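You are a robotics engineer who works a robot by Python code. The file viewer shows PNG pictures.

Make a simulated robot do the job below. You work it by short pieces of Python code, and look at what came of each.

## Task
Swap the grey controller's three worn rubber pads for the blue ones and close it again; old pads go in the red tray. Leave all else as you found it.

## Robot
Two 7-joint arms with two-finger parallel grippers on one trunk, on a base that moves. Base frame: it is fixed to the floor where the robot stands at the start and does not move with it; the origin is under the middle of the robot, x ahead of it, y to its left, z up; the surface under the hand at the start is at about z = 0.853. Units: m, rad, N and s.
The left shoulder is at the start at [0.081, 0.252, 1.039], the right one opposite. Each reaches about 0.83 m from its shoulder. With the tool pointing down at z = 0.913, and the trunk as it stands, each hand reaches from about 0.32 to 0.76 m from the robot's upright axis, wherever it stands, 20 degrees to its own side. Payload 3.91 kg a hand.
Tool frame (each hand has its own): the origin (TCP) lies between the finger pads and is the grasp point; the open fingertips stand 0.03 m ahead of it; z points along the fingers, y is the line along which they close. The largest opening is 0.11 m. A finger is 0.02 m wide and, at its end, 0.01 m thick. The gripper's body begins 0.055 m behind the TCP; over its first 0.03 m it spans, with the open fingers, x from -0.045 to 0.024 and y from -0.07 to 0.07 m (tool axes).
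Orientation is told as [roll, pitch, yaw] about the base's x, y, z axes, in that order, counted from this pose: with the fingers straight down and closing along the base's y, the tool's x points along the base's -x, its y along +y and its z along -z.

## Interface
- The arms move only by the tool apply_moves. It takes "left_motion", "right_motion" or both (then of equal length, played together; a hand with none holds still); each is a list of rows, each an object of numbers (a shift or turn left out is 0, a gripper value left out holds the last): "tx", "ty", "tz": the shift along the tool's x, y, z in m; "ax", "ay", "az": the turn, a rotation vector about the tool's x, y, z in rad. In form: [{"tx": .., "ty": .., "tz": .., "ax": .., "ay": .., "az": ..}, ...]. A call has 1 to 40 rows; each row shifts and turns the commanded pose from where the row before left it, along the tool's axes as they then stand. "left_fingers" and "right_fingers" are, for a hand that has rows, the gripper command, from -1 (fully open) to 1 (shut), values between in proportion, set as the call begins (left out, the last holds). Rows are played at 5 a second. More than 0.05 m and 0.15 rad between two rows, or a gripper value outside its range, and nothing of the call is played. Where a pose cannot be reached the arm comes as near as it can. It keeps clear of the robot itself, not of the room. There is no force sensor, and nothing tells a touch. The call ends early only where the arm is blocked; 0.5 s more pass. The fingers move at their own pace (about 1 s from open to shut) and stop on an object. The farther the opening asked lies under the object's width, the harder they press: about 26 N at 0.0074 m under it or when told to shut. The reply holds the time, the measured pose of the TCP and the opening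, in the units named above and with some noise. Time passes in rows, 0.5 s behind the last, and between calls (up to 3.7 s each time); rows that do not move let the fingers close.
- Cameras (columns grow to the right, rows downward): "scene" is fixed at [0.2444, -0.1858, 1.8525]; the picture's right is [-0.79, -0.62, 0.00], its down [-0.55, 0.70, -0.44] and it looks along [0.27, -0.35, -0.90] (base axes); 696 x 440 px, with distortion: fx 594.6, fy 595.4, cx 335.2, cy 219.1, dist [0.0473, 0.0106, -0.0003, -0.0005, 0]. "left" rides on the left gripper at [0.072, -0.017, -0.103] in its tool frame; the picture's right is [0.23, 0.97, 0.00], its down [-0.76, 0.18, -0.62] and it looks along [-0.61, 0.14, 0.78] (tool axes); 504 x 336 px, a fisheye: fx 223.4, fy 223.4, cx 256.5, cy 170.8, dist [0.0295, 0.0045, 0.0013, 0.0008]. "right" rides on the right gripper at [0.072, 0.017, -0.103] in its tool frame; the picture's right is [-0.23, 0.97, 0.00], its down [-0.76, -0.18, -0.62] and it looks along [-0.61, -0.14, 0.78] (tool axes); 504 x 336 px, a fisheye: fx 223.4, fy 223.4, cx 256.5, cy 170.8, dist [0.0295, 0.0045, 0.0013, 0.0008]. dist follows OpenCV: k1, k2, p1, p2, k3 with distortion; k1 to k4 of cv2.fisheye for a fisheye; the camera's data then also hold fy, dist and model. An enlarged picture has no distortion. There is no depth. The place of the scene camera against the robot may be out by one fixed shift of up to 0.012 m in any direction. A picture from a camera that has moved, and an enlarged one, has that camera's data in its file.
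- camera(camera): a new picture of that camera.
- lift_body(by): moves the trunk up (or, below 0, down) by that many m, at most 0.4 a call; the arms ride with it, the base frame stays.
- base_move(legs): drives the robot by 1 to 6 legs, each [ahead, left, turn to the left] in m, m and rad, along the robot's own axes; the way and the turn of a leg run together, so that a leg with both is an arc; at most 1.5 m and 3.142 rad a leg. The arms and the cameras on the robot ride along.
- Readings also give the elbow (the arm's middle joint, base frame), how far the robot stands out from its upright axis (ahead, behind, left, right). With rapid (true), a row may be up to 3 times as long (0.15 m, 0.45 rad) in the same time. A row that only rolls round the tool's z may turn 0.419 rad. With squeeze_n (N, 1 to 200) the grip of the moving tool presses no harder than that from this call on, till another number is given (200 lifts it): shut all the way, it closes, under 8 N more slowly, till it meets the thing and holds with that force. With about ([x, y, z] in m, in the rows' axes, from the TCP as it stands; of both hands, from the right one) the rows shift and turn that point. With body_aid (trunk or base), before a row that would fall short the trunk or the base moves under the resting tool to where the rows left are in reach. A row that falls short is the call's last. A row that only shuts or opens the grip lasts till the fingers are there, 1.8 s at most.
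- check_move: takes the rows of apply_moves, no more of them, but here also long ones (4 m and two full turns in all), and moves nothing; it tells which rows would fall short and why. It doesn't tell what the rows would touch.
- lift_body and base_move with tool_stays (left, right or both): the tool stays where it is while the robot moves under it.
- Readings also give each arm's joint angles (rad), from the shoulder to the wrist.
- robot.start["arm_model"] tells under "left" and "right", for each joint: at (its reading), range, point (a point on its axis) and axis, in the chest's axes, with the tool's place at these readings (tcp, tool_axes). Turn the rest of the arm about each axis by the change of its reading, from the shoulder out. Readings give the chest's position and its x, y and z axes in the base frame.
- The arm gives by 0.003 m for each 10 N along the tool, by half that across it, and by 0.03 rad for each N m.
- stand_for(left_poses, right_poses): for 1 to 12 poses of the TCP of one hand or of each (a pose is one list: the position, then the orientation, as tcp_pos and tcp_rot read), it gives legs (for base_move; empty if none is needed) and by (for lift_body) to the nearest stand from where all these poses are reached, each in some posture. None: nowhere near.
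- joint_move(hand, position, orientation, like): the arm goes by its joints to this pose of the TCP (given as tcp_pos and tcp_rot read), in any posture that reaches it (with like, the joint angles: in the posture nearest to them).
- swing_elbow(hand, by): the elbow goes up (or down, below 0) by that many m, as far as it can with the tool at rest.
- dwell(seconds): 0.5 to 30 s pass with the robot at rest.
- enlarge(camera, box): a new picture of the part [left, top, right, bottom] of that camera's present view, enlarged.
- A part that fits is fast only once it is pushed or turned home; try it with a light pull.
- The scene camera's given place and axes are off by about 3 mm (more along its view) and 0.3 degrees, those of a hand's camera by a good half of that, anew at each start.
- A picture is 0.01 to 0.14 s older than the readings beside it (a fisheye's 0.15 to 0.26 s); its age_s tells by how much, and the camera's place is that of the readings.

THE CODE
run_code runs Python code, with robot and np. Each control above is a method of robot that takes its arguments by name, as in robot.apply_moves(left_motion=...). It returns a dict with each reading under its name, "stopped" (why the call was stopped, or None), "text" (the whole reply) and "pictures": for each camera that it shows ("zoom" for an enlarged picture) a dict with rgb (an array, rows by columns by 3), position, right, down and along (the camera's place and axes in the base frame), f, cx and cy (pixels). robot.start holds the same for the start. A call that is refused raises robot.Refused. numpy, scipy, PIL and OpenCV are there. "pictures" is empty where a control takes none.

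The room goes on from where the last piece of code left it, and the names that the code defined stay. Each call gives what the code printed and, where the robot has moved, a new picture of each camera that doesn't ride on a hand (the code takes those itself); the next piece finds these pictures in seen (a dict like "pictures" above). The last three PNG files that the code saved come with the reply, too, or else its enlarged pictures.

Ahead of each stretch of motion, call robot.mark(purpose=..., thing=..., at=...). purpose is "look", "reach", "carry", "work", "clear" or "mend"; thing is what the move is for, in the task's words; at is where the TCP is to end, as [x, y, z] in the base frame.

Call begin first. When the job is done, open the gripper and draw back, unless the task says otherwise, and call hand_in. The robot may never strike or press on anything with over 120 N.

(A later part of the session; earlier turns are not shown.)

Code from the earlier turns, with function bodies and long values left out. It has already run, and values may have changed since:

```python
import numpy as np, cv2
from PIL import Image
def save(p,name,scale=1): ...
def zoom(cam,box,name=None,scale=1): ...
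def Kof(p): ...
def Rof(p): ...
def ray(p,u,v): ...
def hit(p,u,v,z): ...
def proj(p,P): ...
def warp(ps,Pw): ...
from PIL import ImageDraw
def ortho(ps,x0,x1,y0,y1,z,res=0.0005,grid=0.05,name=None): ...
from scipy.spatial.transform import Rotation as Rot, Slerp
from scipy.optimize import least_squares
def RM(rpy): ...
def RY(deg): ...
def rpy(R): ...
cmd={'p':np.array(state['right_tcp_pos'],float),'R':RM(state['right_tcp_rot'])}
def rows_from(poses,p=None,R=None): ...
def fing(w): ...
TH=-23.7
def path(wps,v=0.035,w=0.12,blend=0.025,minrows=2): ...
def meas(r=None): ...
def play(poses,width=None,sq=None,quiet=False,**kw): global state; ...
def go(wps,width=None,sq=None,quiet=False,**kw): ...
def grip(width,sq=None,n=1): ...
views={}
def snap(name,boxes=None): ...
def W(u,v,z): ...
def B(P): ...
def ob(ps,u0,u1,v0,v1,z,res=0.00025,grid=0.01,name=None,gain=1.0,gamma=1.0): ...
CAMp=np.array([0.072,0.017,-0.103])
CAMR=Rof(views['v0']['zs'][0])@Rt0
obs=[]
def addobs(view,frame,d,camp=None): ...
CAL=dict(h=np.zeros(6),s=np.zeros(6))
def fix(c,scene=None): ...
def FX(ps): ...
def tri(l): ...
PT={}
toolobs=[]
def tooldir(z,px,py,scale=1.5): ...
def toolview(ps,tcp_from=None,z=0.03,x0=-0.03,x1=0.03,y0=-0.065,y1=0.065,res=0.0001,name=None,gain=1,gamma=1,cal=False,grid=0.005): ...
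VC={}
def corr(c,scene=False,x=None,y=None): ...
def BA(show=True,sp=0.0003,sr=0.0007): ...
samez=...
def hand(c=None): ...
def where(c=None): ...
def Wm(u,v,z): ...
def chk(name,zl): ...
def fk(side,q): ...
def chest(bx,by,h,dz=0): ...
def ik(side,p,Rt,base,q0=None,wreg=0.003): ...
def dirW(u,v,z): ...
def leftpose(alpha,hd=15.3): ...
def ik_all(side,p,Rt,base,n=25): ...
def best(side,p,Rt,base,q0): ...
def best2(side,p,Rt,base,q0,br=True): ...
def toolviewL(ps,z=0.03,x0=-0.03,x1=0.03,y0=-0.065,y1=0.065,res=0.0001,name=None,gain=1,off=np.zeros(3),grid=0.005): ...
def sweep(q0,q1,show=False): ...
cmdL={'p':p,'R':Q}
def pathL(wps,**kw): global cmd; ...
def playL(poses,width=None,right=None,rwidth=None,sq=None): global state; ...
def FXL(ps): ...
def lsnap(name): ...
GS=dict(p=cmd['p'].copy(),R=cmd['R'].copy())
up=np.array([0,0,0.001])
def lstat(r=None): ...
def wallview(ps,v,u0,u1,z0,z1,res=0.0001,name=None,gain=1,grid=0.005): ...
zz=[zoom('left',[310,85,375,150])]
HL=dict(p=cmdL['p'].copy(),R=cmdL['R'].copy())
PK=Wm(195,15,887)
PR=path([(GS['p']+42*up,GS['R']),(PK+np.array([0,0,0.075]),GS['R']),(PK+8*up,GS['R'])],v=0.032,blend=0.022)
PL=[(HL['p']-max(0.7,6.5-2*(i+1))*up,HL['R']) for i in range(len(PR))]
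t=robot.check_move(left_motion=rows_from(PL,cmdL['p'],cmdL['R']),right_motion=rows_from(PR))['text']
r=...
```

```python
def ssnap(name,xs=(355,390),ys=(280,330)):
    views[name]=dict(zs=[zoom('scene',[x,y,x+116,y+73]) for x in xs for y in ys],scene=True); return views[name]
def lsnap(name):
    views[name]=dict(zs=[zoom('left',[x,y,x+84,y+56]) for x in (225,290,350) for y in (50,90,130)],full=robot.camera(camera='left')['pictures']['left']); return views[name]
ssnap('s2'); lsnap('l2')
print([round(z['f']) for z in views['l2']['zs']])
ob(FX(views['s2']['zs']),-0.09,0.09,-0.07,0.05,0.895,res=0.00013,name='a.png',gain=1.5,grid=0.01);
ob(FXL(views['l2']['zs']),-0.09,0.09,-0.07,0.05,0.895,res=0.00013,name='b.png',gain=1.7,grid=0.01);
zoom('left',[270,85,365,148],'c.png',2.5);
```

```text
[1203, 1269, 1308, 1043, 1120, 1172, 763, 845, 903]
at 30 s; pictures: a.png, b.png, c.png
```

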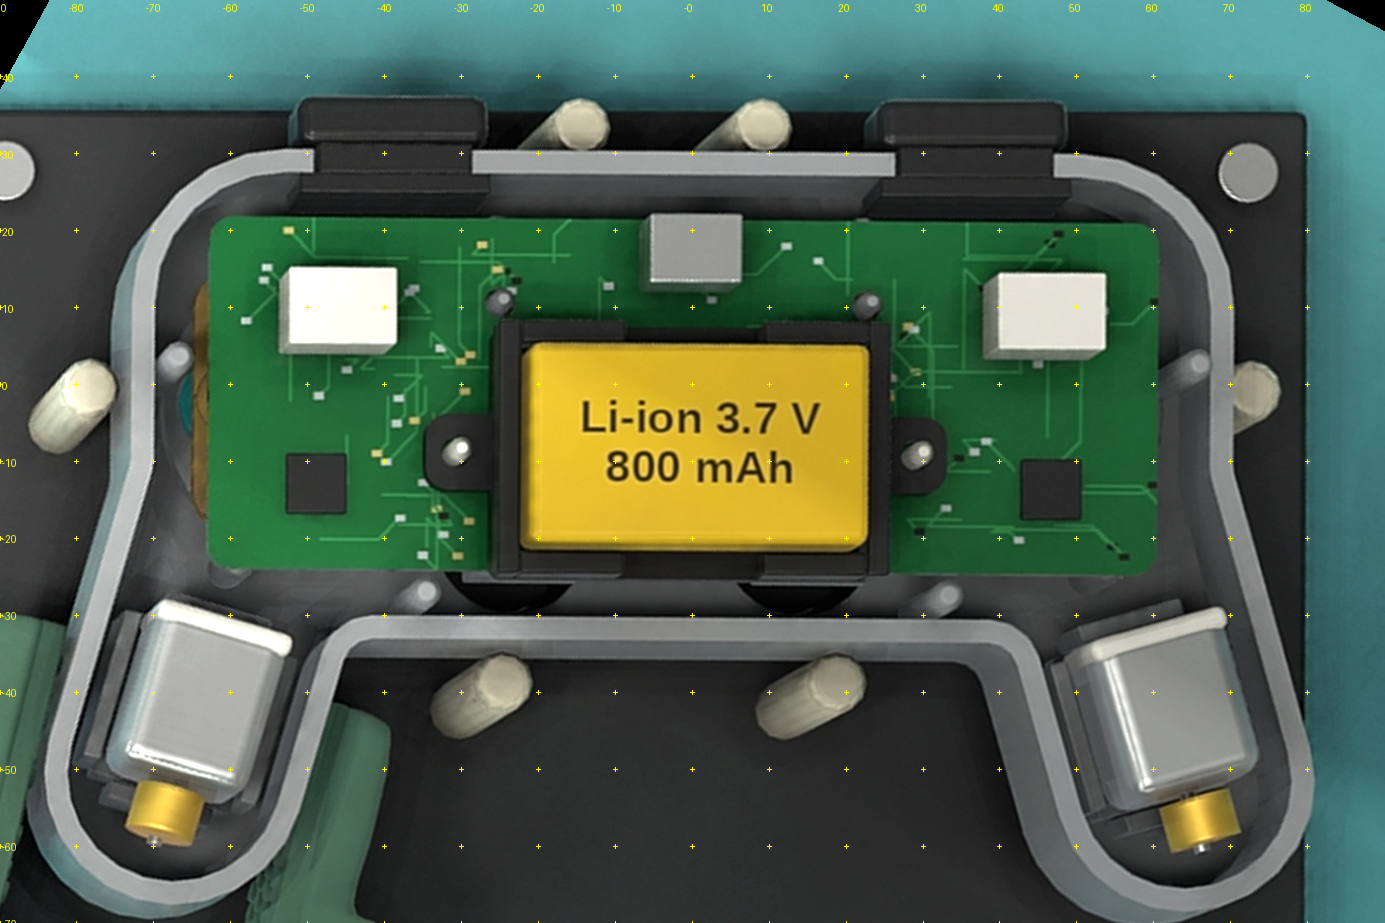

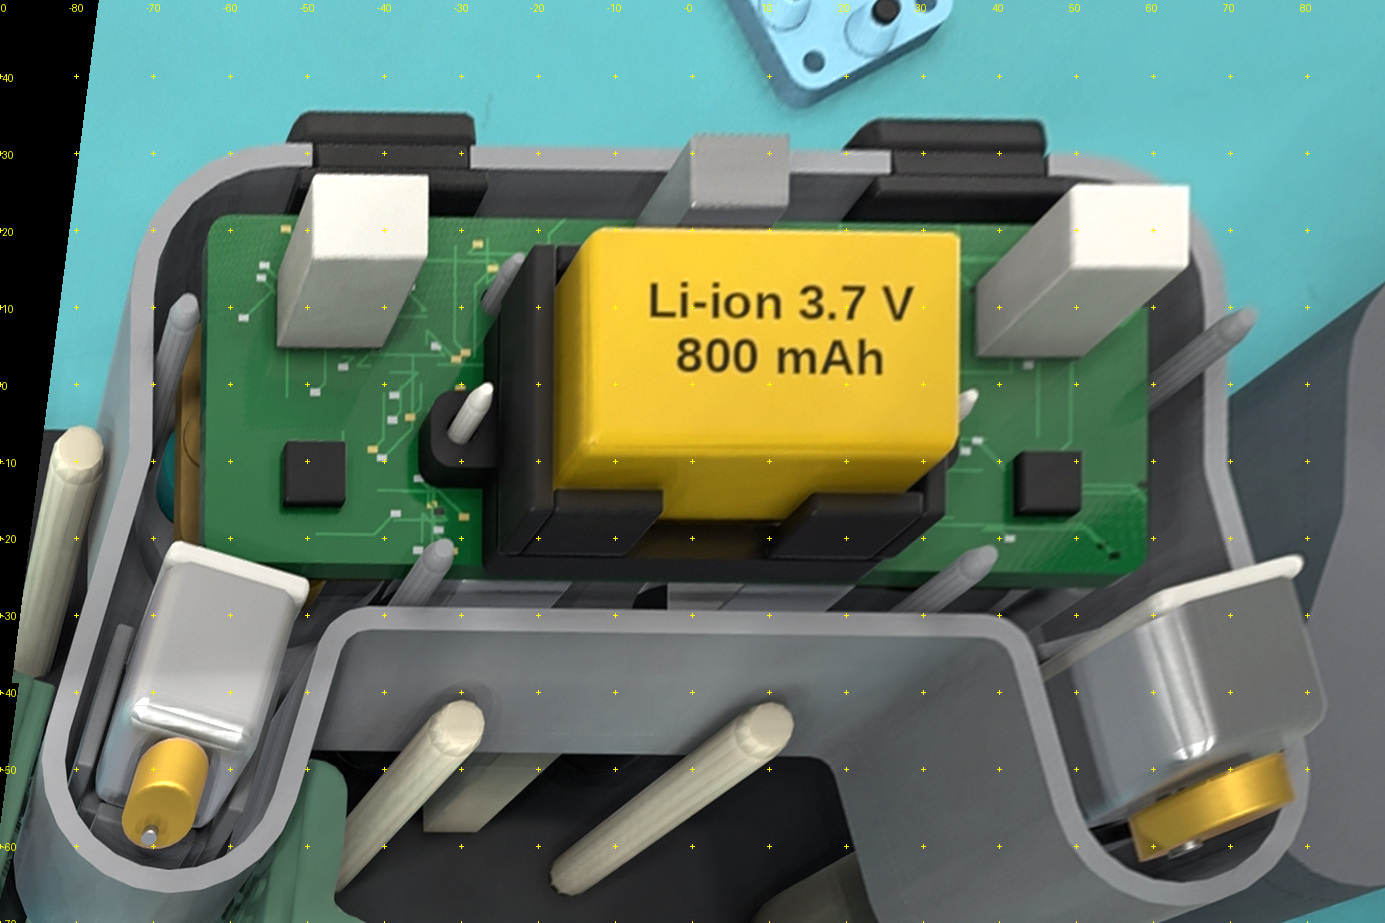

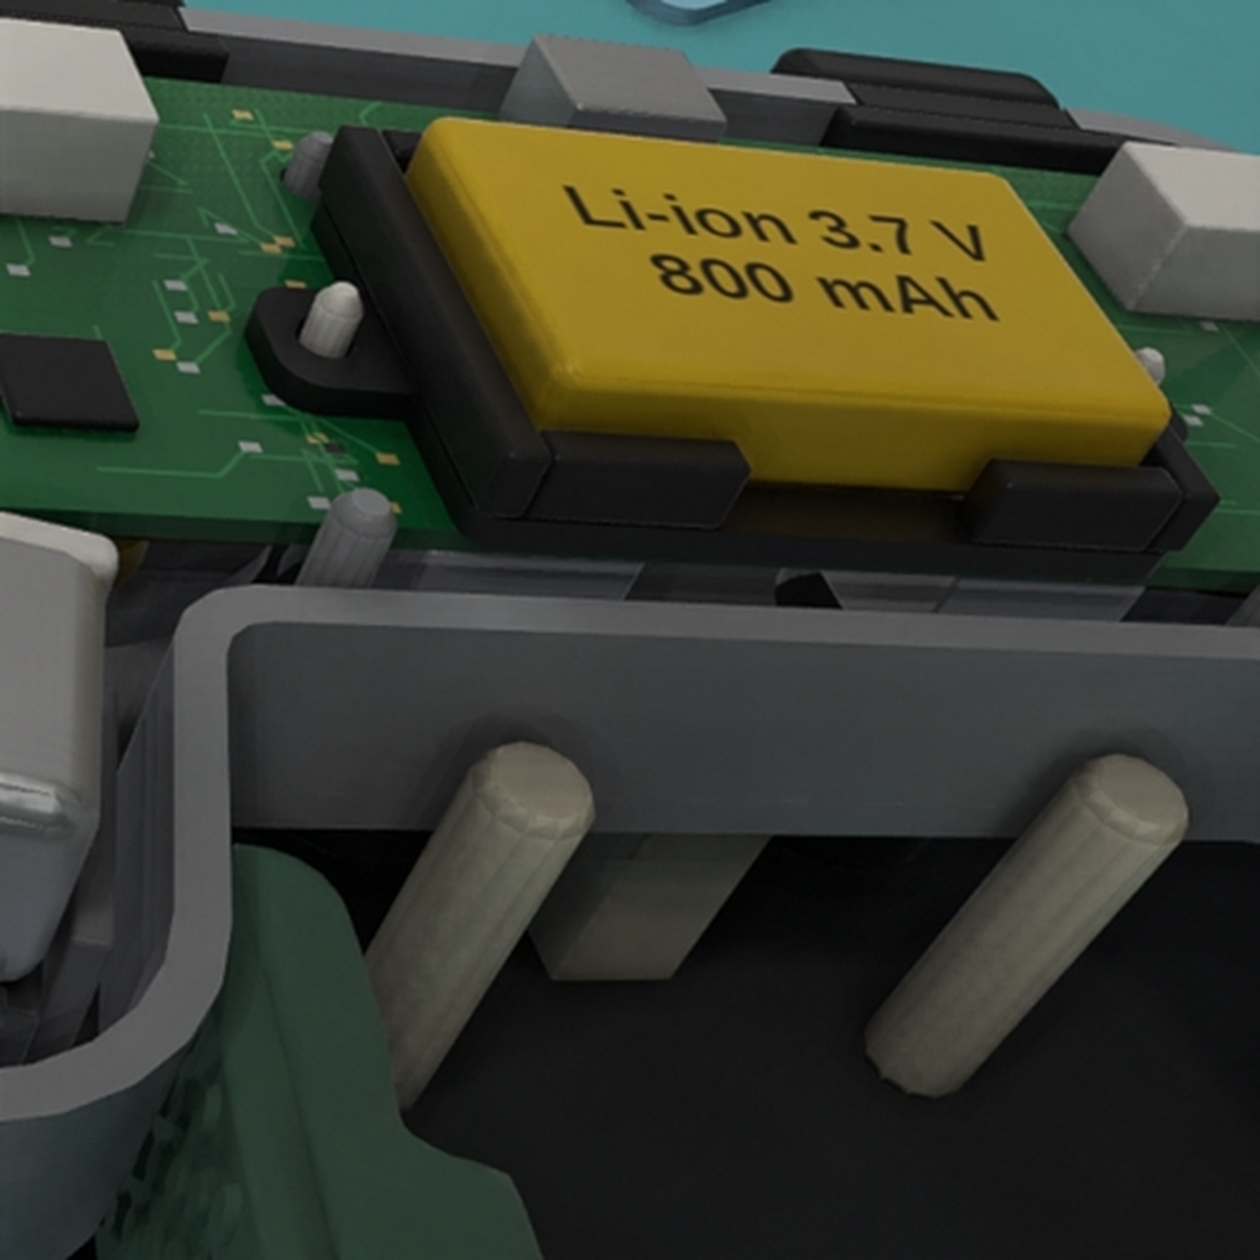

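```python
robot.mark(purpose='carry',thing="back shell, to the free mat",at=list(Wm(195,15,886)))
play([(Wm(195,15,z),GS['R']) for z in (891.5,888.5,886.8,886)])
v=snap('v11'); where(v['full'])
toolview(v['zs'],z=0.018,x0=-0.05,x1=0.06,y0=-0.06,y1=0.06,name='a.png',cal=True,gain=1.5,res=0.00015);
zoom('scene',[455,235,571,335],'b.png',1.5);
zoom('left',[370,90,440,170],'c.png',1.5);
```

```text
t 31.3 n 4 tcp [ 0.2523 -0.6617  0.8887] rot deg [ 0.34 -0.57 66.29] err mm [-0.06  0.88  2.7 ] w 0.0631 q [1.761, 1.894, -1.159, 2.149, 1.703, -1.534, -0.846]
cam-tcp bench [194.8  14.9 887.9] tip [194.5  14.7 857.9] yaw 89.98 | cmd [195.  15. 886.] | read [194.2  14.6 888.7] | rot err tool deg [-0.35 -0.52 -0.18]
at 31 s; pictures: scene, a.png, b.png, c.png
```

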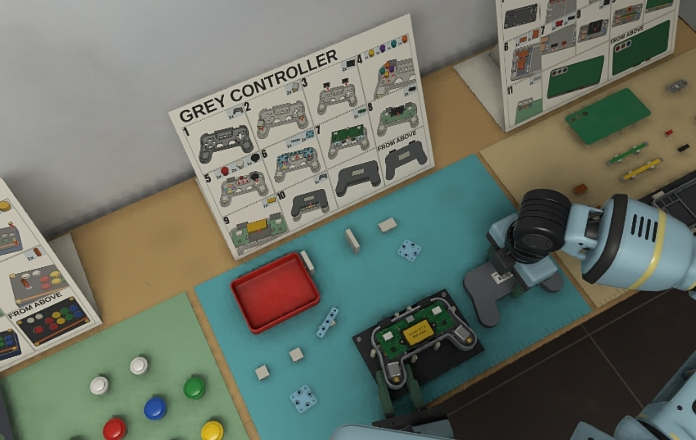

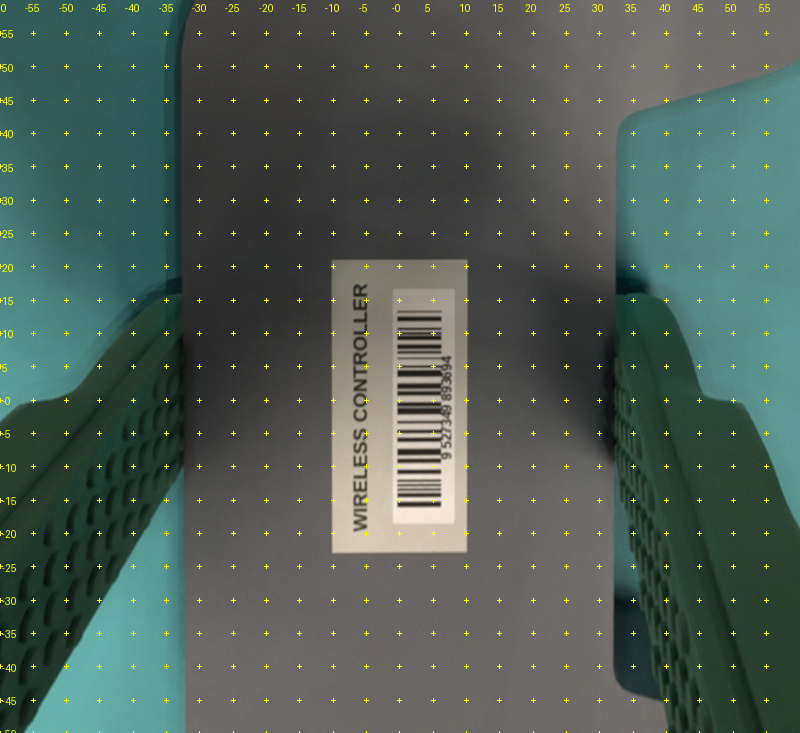

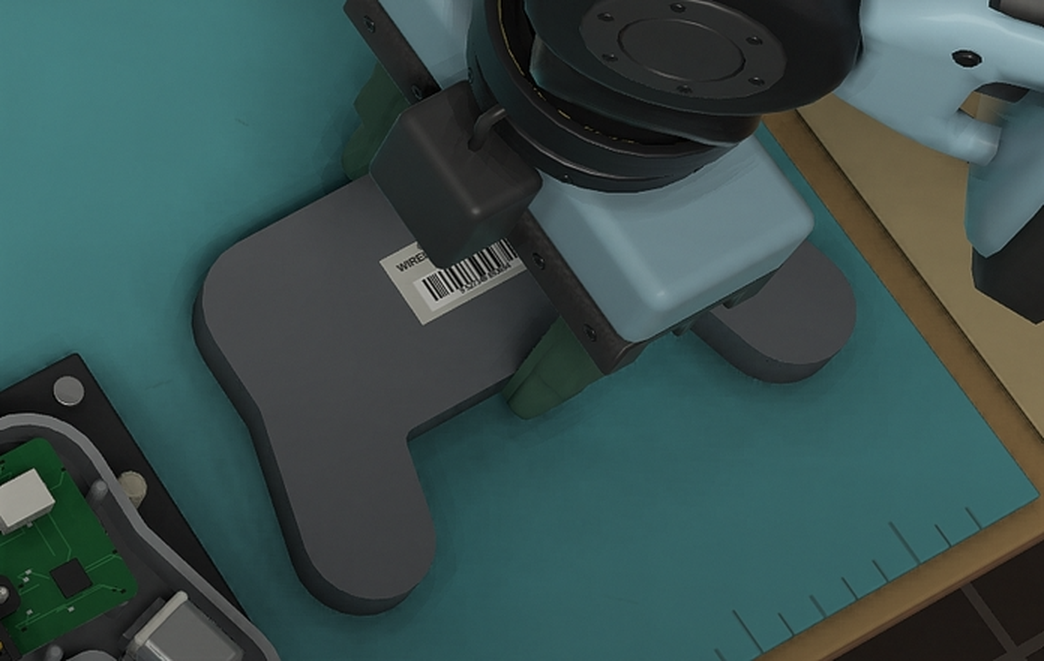

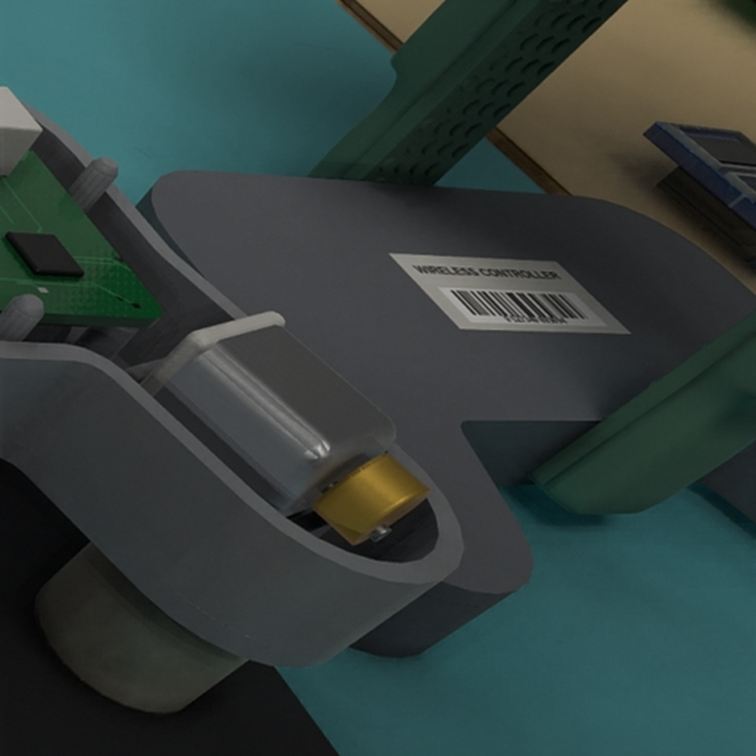

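```python
lw=[zoom('left',[x,y,x+w,y+h]) for x,y,w,h in ((35,105,70,60),(35,60,100,50),(145,40,70,45),(240,5,90,70),(195,75,50,50))]
views['l2w']=dict(zs=lw)
print(lw[0]['position'],views['l2']['zs'][0]['position'])
ob(FXL(lw),-0.28,0.12,-0.05,0.25,0.86,res=0.0003,grid=0.02,name='a.png');
```

```text
[ 0.2378 -0.324   0.9807] [ 0.2378 -0.3239  0.9807]
at 31 s; pictures: a.png
```

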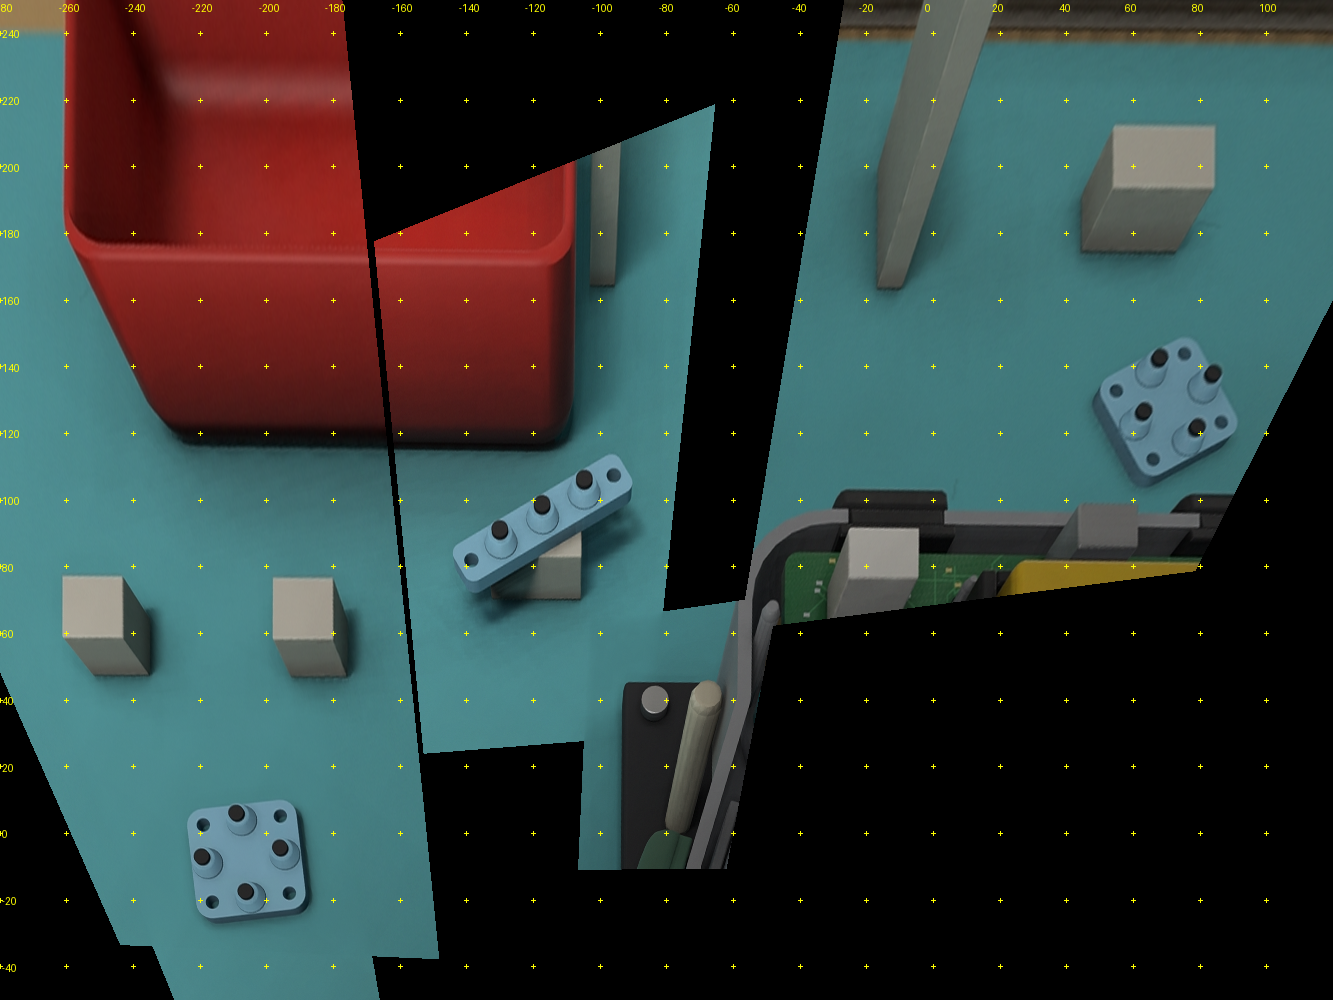

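```python
cs=fix(views['s2']['zs'][0]); cl=FXL(views['l2']['zs'])[0]; clw=FXL(lw)[0]
f2=(-0.09,0.05,0.00013,0.895)
addobs('s',f2,dict(wL1=(290,268),wL2=(397,268),wL3=(397,344),wL4=(290,344),wLb4=(279,352.5),wLb3=(388,353),wR1=(998,273),wR2=(1106,273.5),wR3=(1106,349),wR4=(998,349),wRb4=(983,358),wRb3=(1090,358.5),
 usb1=(651,214),usb2=(742,214),usb3=(742,282),usb4=(651,282),m1=(288.5,230),m2=(318.5,395.5),m3=(246,321),m4=(1018.5,540),m5=(986,441),m6=(422.5,555),m7=(482,245),
 n1=(313.5,148),n2=(473,149),n3=(895,152.5),n4=(1054,154),peg2=(840,681),pinL=(180,354),pinR=(1199,363),pinNL=(427,591),pinNR=(948,594),scrR=(1249,172)),cs)
addobs('l2',f2,dict(wL1=(314,174.5),wL2=(428.5,175.5),wL3=(428,258),wL4=(312,256.5),wLb4=(277,346),wLb3=(383,347),wR1=(1073,184.5),wR2=(1188.5,186),wR3=(1188,268),wR4=(1071,266.5),wRb4=(976,355.5),wRb3=(1080,357),
 usb1=(691,134),usb2=(789,135),usb3=(788,207),usb4=(690,206),m1=(285.5,229),m2=(315,392),m3=(243.5,318),m4=(1009.5,538),m5=(977,440.5),m6=(419,550),m7=(477.5,244),
 n1=(313,143),n2=(471,146),n3=(890,151),n4=(1047,153),peg1=(461,724),peg2=(768,727),pegL=(80,449),pinL=(187,304),pinR=(1247,319),pinNL=(442,549),pinNR=(987,555)),cl)
addobs('l2',(-0.28,0.25,0.0003,0.86),dict(A1=(236.5,813),A2=(280.3,847.5),A3=(245.7,891.3),A4=(202,857),Ah1=(203,825),Ah2=(280.5,816),Ah3=(289,893.3),Ah4=(212,902),S1=(500,529.3),S2=(542,504),S3=(584.3,479),Sh1=(471,559.7),Sh2=(613.7,475),
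 B1=(1160,357),B2=(1214,373.5),B3=(1197.5,427),B4=(1144,411),Bh1=(1116,390.5),Bh2=(1184.5,353.5),Bh3=(1221,422.3),Bh4=(1153,459.3),q1=(273.5,577.5),q2=(333,578),q3=(332.7,639),q4=(273,638.5),k1=(1113,187.5),k2=(1214,188.5),k3=(1215,126),scrL=(655,699.5),r2f=(877,289)),clw)
def corrv(v,x,y=None):
    c=views[v]['zs'][0]
    if v[0]=='s': return corr(c,True,x[6:12])
    if v[0]=='l':
        c=FXL([c])[0]; return corr(c,False,np.zeros(6),y if y is not None else VC.get(tuple(views[v]['zs'][0]['position']),np.zeros(6)))
    return corr(c,False,x[:6],y)
def fixl(ps):
    o=[]
    for c in ps:
        y=VC.get(tuple(c['position']),LC['y']); d=FXL([c])[0]; p,Rc=corr(d,False,np.zeros(6),y); d.update(position=p,right=Rc[0],down=Rc[1],along=Rc[2]); o.append(d)
    return o
LC={'y':np.zeros(6)}
def BA(show=True,sp=0.0005,sr=0.0015):
    cnt={}
    for vv,n,_ in obs: cnt.setdefault(n,set()).add(vv)
    names=sorted(n for n in cnt if len(cnt[n])>1); ix={n:i for i,n in enumerate(names)}
    ob_=[o for o in obs if o[1] in ix]; vs=sorted({o[0] for o in ob_}); hv=[v for v in vs if v[0]!='s']; k0=13+6*len(hv)
    x0=np.r_[CAL['h'],CAL['s']]; cams={v:corrv(v,x0) for v in vs}
    X0=[tri([(cams[v][0],cams[v][1].T@d) for v,m,d in ob_ if m==n]) for n in names]
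    vi=np.array([vs.index(o[0]) for o in ob_]); pi=np.array([ix[o[1]] for o in ob_]); D=np.array([o[2] for o in ob_])
    wv=np.array([3. if v[0]=='l' else 1. for v in hv])[:,None]
    wo=np.array([0.00025 if o[0][0]=='s' else 0.00015 for o in ob_])[:,None]
    def res(x,raw=False):
        cams=[corrv(v,x,None if v[0]=='s' else x[13+6*hv.index(v):19+6*hv.index(v)]) for v in vs]
        Pc=np.array([c[0] for c in cams])[vi]; Rc=np.array([c[1] for c in cams])[vi]
        X=x[k0:].reshape(-1,3); c=np.einsum('nij,nj->ni',Rc,X[pi]-Pc); out=(c-D*(c*D).sum(1,keepdims=True))
        if raw: return out
        to=[]
        for (sx,sy,w,d) in toolobs:
            c=Rot.from_rotvec(x[3:6]).as_matrix()@CAMR@(np.array([sx*x[12],sy*w/2,0.03])-CAMp-x[:3]); to.append((c-d*(c@d))/0.0002)
        sz=[(X[[ix[n] for n in g],2]-X[[ix[n] for n in g],2].mean())/0.0002 for g in samez]
        y=x[13:k0].reshape(-1,6)/wv
        return np.r_[np.ravel(out/wo),np.ravel(to),np.concatenate(sz) if sz else [],x[:3]/0.002,x[3:6]/0.003,x[6:9]/0.008,x[9:12]/0.005,(x[12]-0.009)/0.003,np.ravel(y[:,:3])/sp,np.ravel(y[:,3:])/sr]
    s=least_squares(res,np.r_[x0,0.0097,np.zeros(6*len(hv)),np.ravel(X0)],x_scale=1e-3,max_nfev=12)
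    CAL['h']=s.x[:6]; CAL['s']=s.x[6:12]
    for n in names: PT[n]=s.x[k0:].reshape(-1,3)[ix[n]]
    rr=res(s.x,True); sd=np.sqrt(np.diag(np.linalg.inv(s.jac.T@s.jac)))
    print('hand',np.round(CAL['h']*1e3,2),'+-',np.round(sd[:6]*1e3,2),'\nscene',np.round(CAL['s']*1e3,2),'tip half',round(s.x[12],4),'rms mm',1e3*np.sqrt((rr**2).sum(1).mean()))
    for i,v in enumerate(hv):
        VC[tuple(views[v]['zs'][0]['position'])]=s.x[13+6*i:19+6*i]; print(v,np.round(s.x[13+6*i:19+6*i]*1e3,2))
        if v[0]=='l': LC['y']=s.x[13+6*i:19+6*i]
    for o,e in zip(ob_,rr):
        if np.linalg.norm(e)>0.0004: print('out',o[0],o[1],np.round(1e3*np.linalg.norm(e),2))
    if show:
        for n in names:
            if show is True or any(n.startswith(k) for k in show): print(n,np.round(B(PT[n])*1e3,1),end='; ')
BA()
```

```text
hand [ 0.49 -0.53  2.58 -2.5  -0.29 -3.95] +- [0.25 0.25 0.24 1.55 1.52 1.25] 
scene [  7.08  -2.71 -11.36   2.74   2.27  -0.98] tip half 0.0098 rms mm 0.08647102346439767
l2 [-1.94 -0.2  -1.84  0.15  0.18  4.62]
v0 [ 0.44 -0.1   0.08  0.77 -0.31  2.84]
v1 [-0.26  0.13  0.17  0.12  0.02 -3.04]
out s pegL 0.4
out s peg2 0.44
A1 [-210.1    5.7  856.6]; A2 [-196.8   -4.8  856.6]; A3 [-207.2  -18.1  856.6]; A4 [-220.6   -7.7  856.5]; Ah1 [-222.1    4.3  854.6]; Ah2 [-198.2    7.1  854.6]; Ah3 [-195.4  -16.7  854.6]; Ah4 [-219.2  -19.5  854.6]; B1 [ 69.6 145.2 856.7]; B2 [ 85.9 140.3 856.8]; B3 [ 81.2 124.2 856.7]; B4 [ 64.9 129.  856.6]; Bh1 [ 59.2 139.6 854.6]; Bh2 [ 80.2 151.1 854.6]; Bh3 [ 91.7 130.1 854.6]; Bh4 [ 70.7 118.6 854.6]; S1 [-129.    77.4  864.7]; S2 [-117.1   84.6  864.7]; S3 [-105.1   91.8  864.6]; Sh1 [-137.7   72.3  862.7]; Sh2 [-96.6  97.  862.6]; k1 [ 50.2 186.5 860.5]; k2 [ 80.  186.4 860.5]; k3 [ 79.8 204.1 860.7]; lab1 [-22.2   9.3 908.3]; lab2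 [ 21.9   9.3 908.3]; lab3 [ 21.9 -10.8 908.3]; lab4 [-22.2 -10.6 908.3]; m1 [-51.9  20.8 892. ]; m2 [-48.   -0.9 892.1]; m3 [-57.5   8.9 892.1]; m4 [ 43.2 -19.8 892.2]; m5 [ 39.   -6.9 892.1]; m6 [-34.4 -21.8 892.3]; m7 [-26.7  18.8 892.1]; n1 [-48.7  31.4 892.4]; n2 [-27.9  31.2 892.3]; n3 [ 27.1  30.7 892.3]; n4 [ 47.7  30.6 892.3]; peg1 [-22.3 -37.4 885.1]; peg2 [ 21.6 -37.5 885. ]; pegL [-76.8   1.3 885.3]; pinL [-66.9   3.8 896.3]; pinNL [-34.9 -27.  896.4]; pinNR [ 32.8 -27.6 896.6]; pinR [ 65.5   2.3 896.4]; plFL [-92.7  44.5 855.9]; plNL [-93.  -77.1 855.9]; q1 [-196.3   70.2  860.7]; q2 [-178.6   70.2  860.7]; q3 [-178.7   52.5  860.6]; q4 [-196.4   52.5  860.6]; r1a [-103.5  174.8  882.6]; r1b [-95.6 174.8 882.6]; r1c [-103.5  212.4  882.6]; r1d [-95.6 212.4 882.6]; r2a [-13.6 174.6 882.6]; r2b [ -5.9 174.5 882.6]; r2c [-13.7 212.3 882.6]; r2d [ -5.9 212.3 882.6]; r2f [-13.5 174.8 852.8]; scrL [-83.9  35.4 860.4]; usb1 [ -6.3  21.6 898.2]; usb2 [  5.6  21.5 898.3]; usb3 [  5.6  12.7 898.2]; usb4 [ -6.3  12.8 898.2]; wL1 [-53.2  14.3 899.4]; wL2 [-39.4  14.3 899.4]; wL3 [-39.3   4.5 899.3]; wL4 [-53.3   4.5 899.3]; wLb3 [-39.2   4.7 892.3]; wLb4 [-53.3   4.7 892.4]; wR1 [ 38.4  13.6 899.3]; wR2 [ 52.4  13.5 899.3]; wR3 [ 52.5   3.7 899.3]; wR4 [ 38.4   3.8 899.3]; wRb3 [ 52.4   4.  892.2]; wRb4 [ 38.5   4.  892.3];
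at 31 s; pictures: none, as the robot has not moved
```

```python
YB=RY(TH-0.47)
robot.mark(purpose='clear',thing="back shell",at=list(Wm(195,15,940)))
P1=[(Wm(195,15,887.5),GS['R'])]*2
keep=dict(cmd); cmd['p']=P1[-1][0]
P2=path([(Wm(195,15,955),GS['R']),(Wm(-0.4,16.5,962),YB),(Wm(-0.4,16.5,938),YB)],v=0.032,w=0.135,blend=0.02)
cmd.update(keep)
t=robot.check_move(right_motion=rows_from(P1+P2))['text']; print(t)
if t.startswith('every'):
    robot.mark(purpose='reach',thing="circuit board with battery and holder, by its white connectors",at=list(Wm(-0.4,16.5,924)))
    r=play(P1+P2,width=0.11); print(r['right_elbow']); lstat()
    v=snap('v12',boxes=[(x,y,x+100,y+100) for x in (130,215,300) for y in (30,110)]); where(v['full']); save(v['full'],'a.png',2)
    ob(FX(v['zs']),-0.09,0.09,-0.07,0.05,0.8993,res=0.00013,name='b.png',gain=1.5);
```

```text
every row is in reach
t 35.5 n 19 tcp [ 0.3329 -0.4857  0.9377] rot deg [  0.06   0.   -24.24] err mm [ 0.63 -1.43 -0.3 ] w 0.1099 q [1.892, 1.264, -0.981, 2.199, 1.712, -1.894, 1.391]
[0.1457, -0.7078, 1.0254]
L tip [-63.2 -36.3 875.8] rot err [-0.59 -0.03  0.33] w 0.0335
cam-tcp bench [  0.8  17.  938.5] tip [  0.7  16.9 908.5] yaw -0.47 | cmd [ -0.4  16.5 938. ] | read [  0.7  17.7 937.7] | rot err tool deg [-0.17  0.12 -0.  ]
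at 35 s; pictures: scene, a.png, b.png
```

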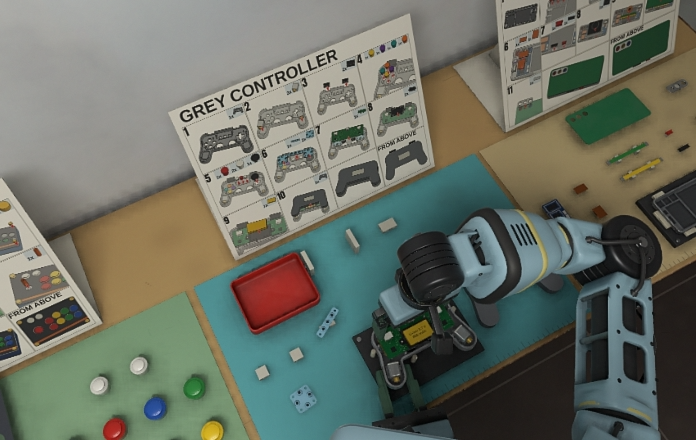

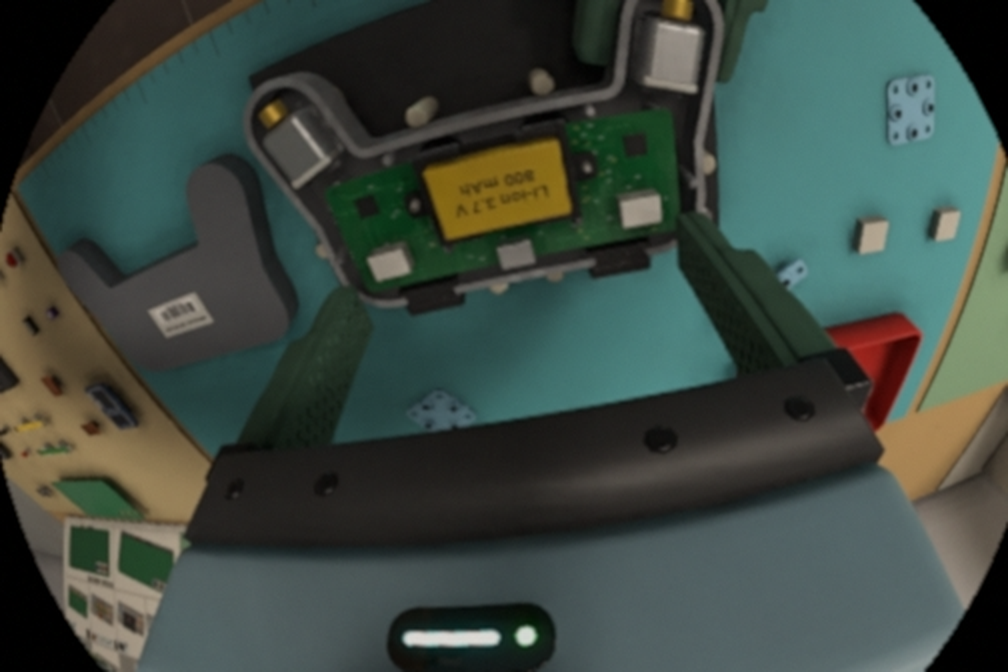

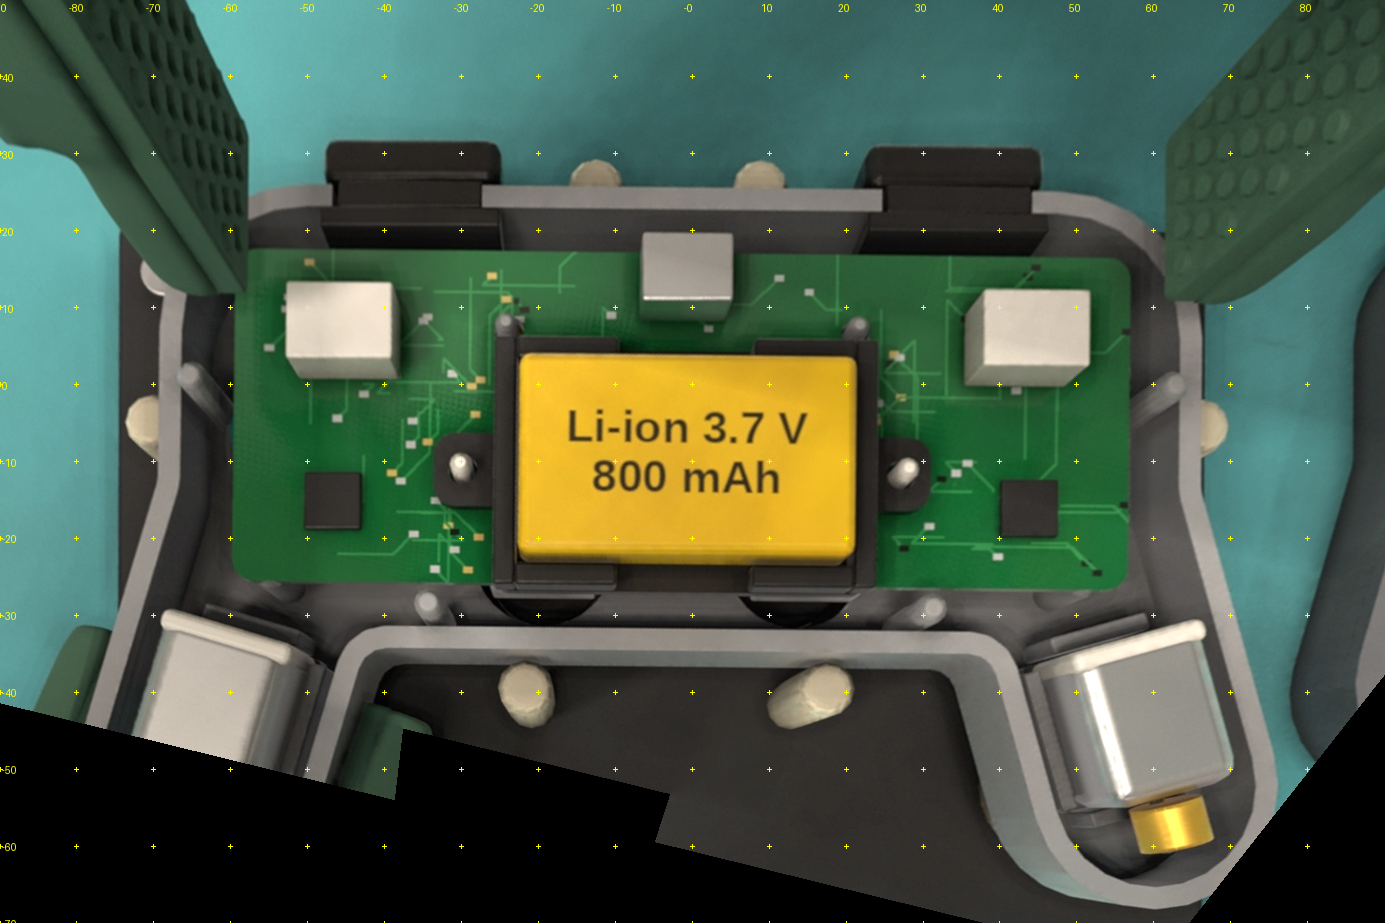

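```python
c12=fix(views['v12']['zs'][0])
addobs('v12',(-0.09,0.05,0.00013,0.8993),dict(wL1=(286,281.5),wL2=(392,282.5),wL3=(392,358),wL4=(286,357),wLb4=(295.5,378),wLb3=(399,379),wR1=(983,289),wR2=(1089.5,290),wR3=(1089,365.5),wR4=(983,364.5),wRb4=(964.5,385.5),wRb3=(1066,386.5),
 usb1=(642,232),usb2=(733,233),usb3=(732.5,300),usb4=(642,299),m1=(309.5,262),m2=(337,418.5),m3=(269,347.5),m4=(998,556.5),m5=(967.5,463),m6=(435,569),m7=(492,276),
 n1=(333,183.5),n2=(481.5,185.5),n3=(883,189.5),n4=(1032,191),peg1=(525.5,689),peg2=(826,689),pinL=(190,374),pinR=(1174,384),pinNL=(427,603),pinNR=(934,608)),c12)
BA(show=['w','usb','n','pin','Ah1','Bh1','lab1','r1a'])
def truehand(c):
    p,Rc=corr(c); Rt=Rc.T@Rot.from_rotvec(CAL['h'][3:]).as_matrix()@CAMR; U,_,Vt=np.linalg.svd(Rt); Rt=U@Vt
    return p-Rt@(CAMp+CAL['h'][:3]),Rt
p,Rt=truehand(views['v12']['zs'][0]); print('\ntip',B(p+Rt[:,2]*0.03)*1e3,np.degrees(Rot.from_matrix(cmd['R'].T@Rt).as_rotvec()))
```

```text
hand [ 0.53 -0.47  2.58 -2.22 -0.05 -3.92] +- [0.24 0.24 0.24 1.48 1.47 1.22] 
scene [ 6.3  -2.18 -9.42  2.63  2.78 -1.81] tip half 0.0098 rms mm 0.09617995329462384
l2 [-2.22  0.27 -2.7   0.33 -0.43  4.2 ]
v0 [ 0.4   0.08 -0.18  1.22 -0.4   2.46]
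v1 [-0.37 -0.   -0.26 -0.06  0.38 -3.5 ]
v12 [ 0.19 -0.1   0.78 -0.62 -0.09  0.93]
out s pegL 0.41
out s peg2 0.48
Ah1 [-222.8    4.4  853.4]; Bh1 [ 59.4 140.  853.4]; lab1 [-22.2   9.4 907.3]; n1 [-48.7  31.5 891.2]; n2 [-28.   31.2 891.3]; n3 [ 27.3  30.8 891.2]; n4 [ 48.   30.7 891.2]; pinL [-67.1   3.7 895.2]; pinNL [-35.1 -27.2 895.4]; pinNR [ 33.  -27.8 895.5]; pinR [ 65.6   2.2 895.3]; r1a [-103.7  175.4  881.5]; usb1 [ -6.3  21.6 897.2]; usb2 [  5.7  21.6 897.1]; usb3 [  5.7  12.7 897.1]; usb4 [ -6.3  12.8 897.1]; wL1 [-53.3  14.5 898.3]; wL2 [-39.4  14.4 898.2]; wL3 [-39.4   4.5 898.2]; wL4 [-53.4   4.6 898.2]; wLb3 [-39.4   4.5 891.4]; wLb4 [-53.6   4.5 891.6]; wR1 [ 38.6  13.6 898.3]; wR2 [ 52.6  13.5 898.2]; wR3 [ 52.6   3.6 898.2]; wR4 [ 38.6   3.8 898.2]; wRb3 [ 52.7   3.8 891.1]; wRb4 [ 38.6   3.8 891.2]; 
tip [  0.68446765  17.20412202 909.31111334] [-0.13802444  0.10104493 -0.05379691]
at 35 s; pictures: none, as the robot has not moved
```

```python
play([(Wm(-1.4,15.9,z),YB) for z in (935,930,925.5,922.8,921.7)])
v=snap('v13',boxes=[(x,y,x+100,y+100) for x in (130,215,300) for y in (30,110)]); where(v['full'])
toolview(v['zs'],z=0.0248,x0=-0.02,x1=0.05,y0=-0.075,y1=0.075,name='a.png',cal=True,gain=1.5,res=0.00011);
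a=zoom('left',[235,60,295,120]); b=zoom('left',[340,75,400,135]); save(np.hstack([a['rgb'],b['rgb']]),'b.png',1.3)
```

```text
t 36.7 n 5 tcp [ 0.3328 -0.4822  0.9227] rot deg [  0.06   0.   -24.24] err mm [0.68 0.91 1.  ] w 0.1099 q [1.857, 1.269, -0.995, 2.211, 1.677, -1.857, 1.388]
cam-tcp bench [ -1.3  15.3 923.8] tip [ -1.2  15.1 893.8] yaw -0.42 | cmd [ -1.4  15.9 921.7] | read [ -2.5  16.2 922.7] | rot err tool deg [ 0.11  0.23 -0.05]
at 37 s; pictures: scene, a.png, b.png
```

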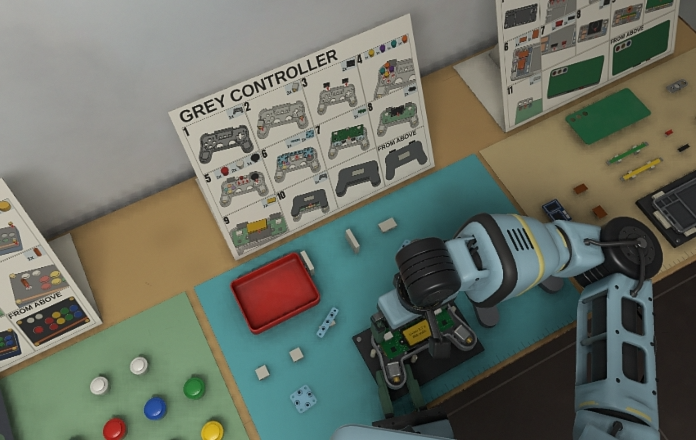

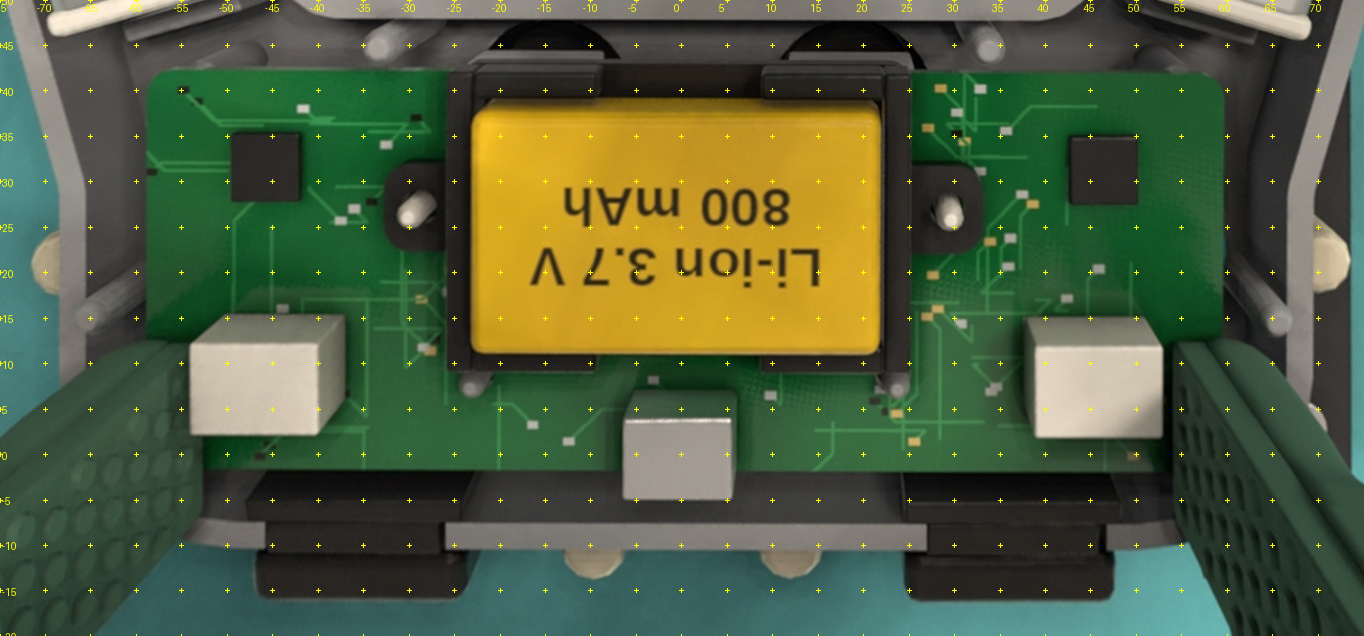

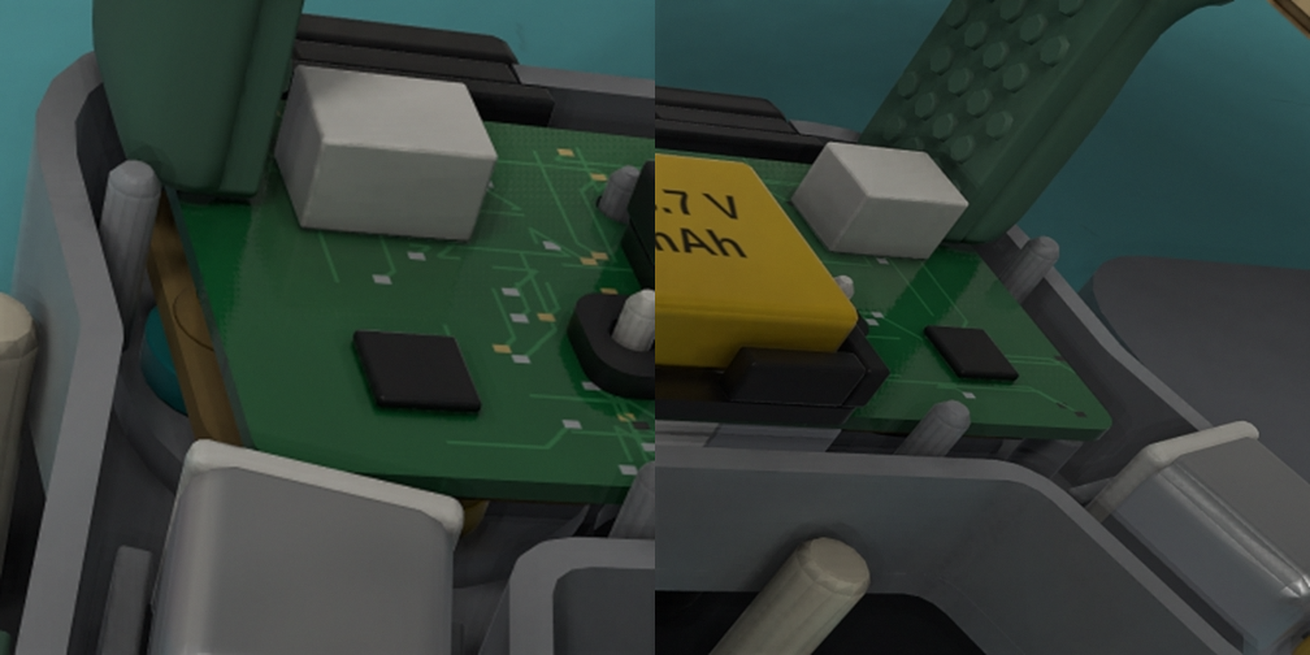

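```python
lstat()
play([(Wm(-1.1,15.9,922.5),YB)]*3,width=0.0)
RB=[(x,y,x+100,y+100) for x in (130,215,300) for y in (30,110)]
v=snap('v14',boxes=RB); where(v['full']); lstat(); lsnap('l3')
GB=dict(p=cmd['p'].copy(),R=cmd['R'].copy())
toolview(v['zs'],z=0.0245,x0=-0.02,x1=0.065,y0=-0.08,y1=0.08,name='a.png',cal=True,gain=1.5,res=0.00012);
```

```text
L tip [-63.1 -36.4 875.6] rot err [-0.7  -0.2   0.35] w 0.0335
t 37.7 n 3 tcp [ 0.3325 -0.4826  0.9227] rot deg [  0.06   0.   -24.24] err mm [0.5  0.78 0.2 ] w 0.1049 q [1.855, 1.271, -0.993, 2.213, 1.679, -1.857, 1.388]
cam-tcp bench [ -0.8  15.1 923.8] tip [ -0.7  15.  893.8] yaw -0.44 | cmd [ -1.1  15.9 922.5] | read [ -2.   16.  922.7] | rot err tool deg [ 0.11  0.2  -0.03]
L tip [-63.1 -36.4 875.6] rot err [-0.7   0.03  0.37] w 0.0335
at 38 s; pictures: scene, a.png
```

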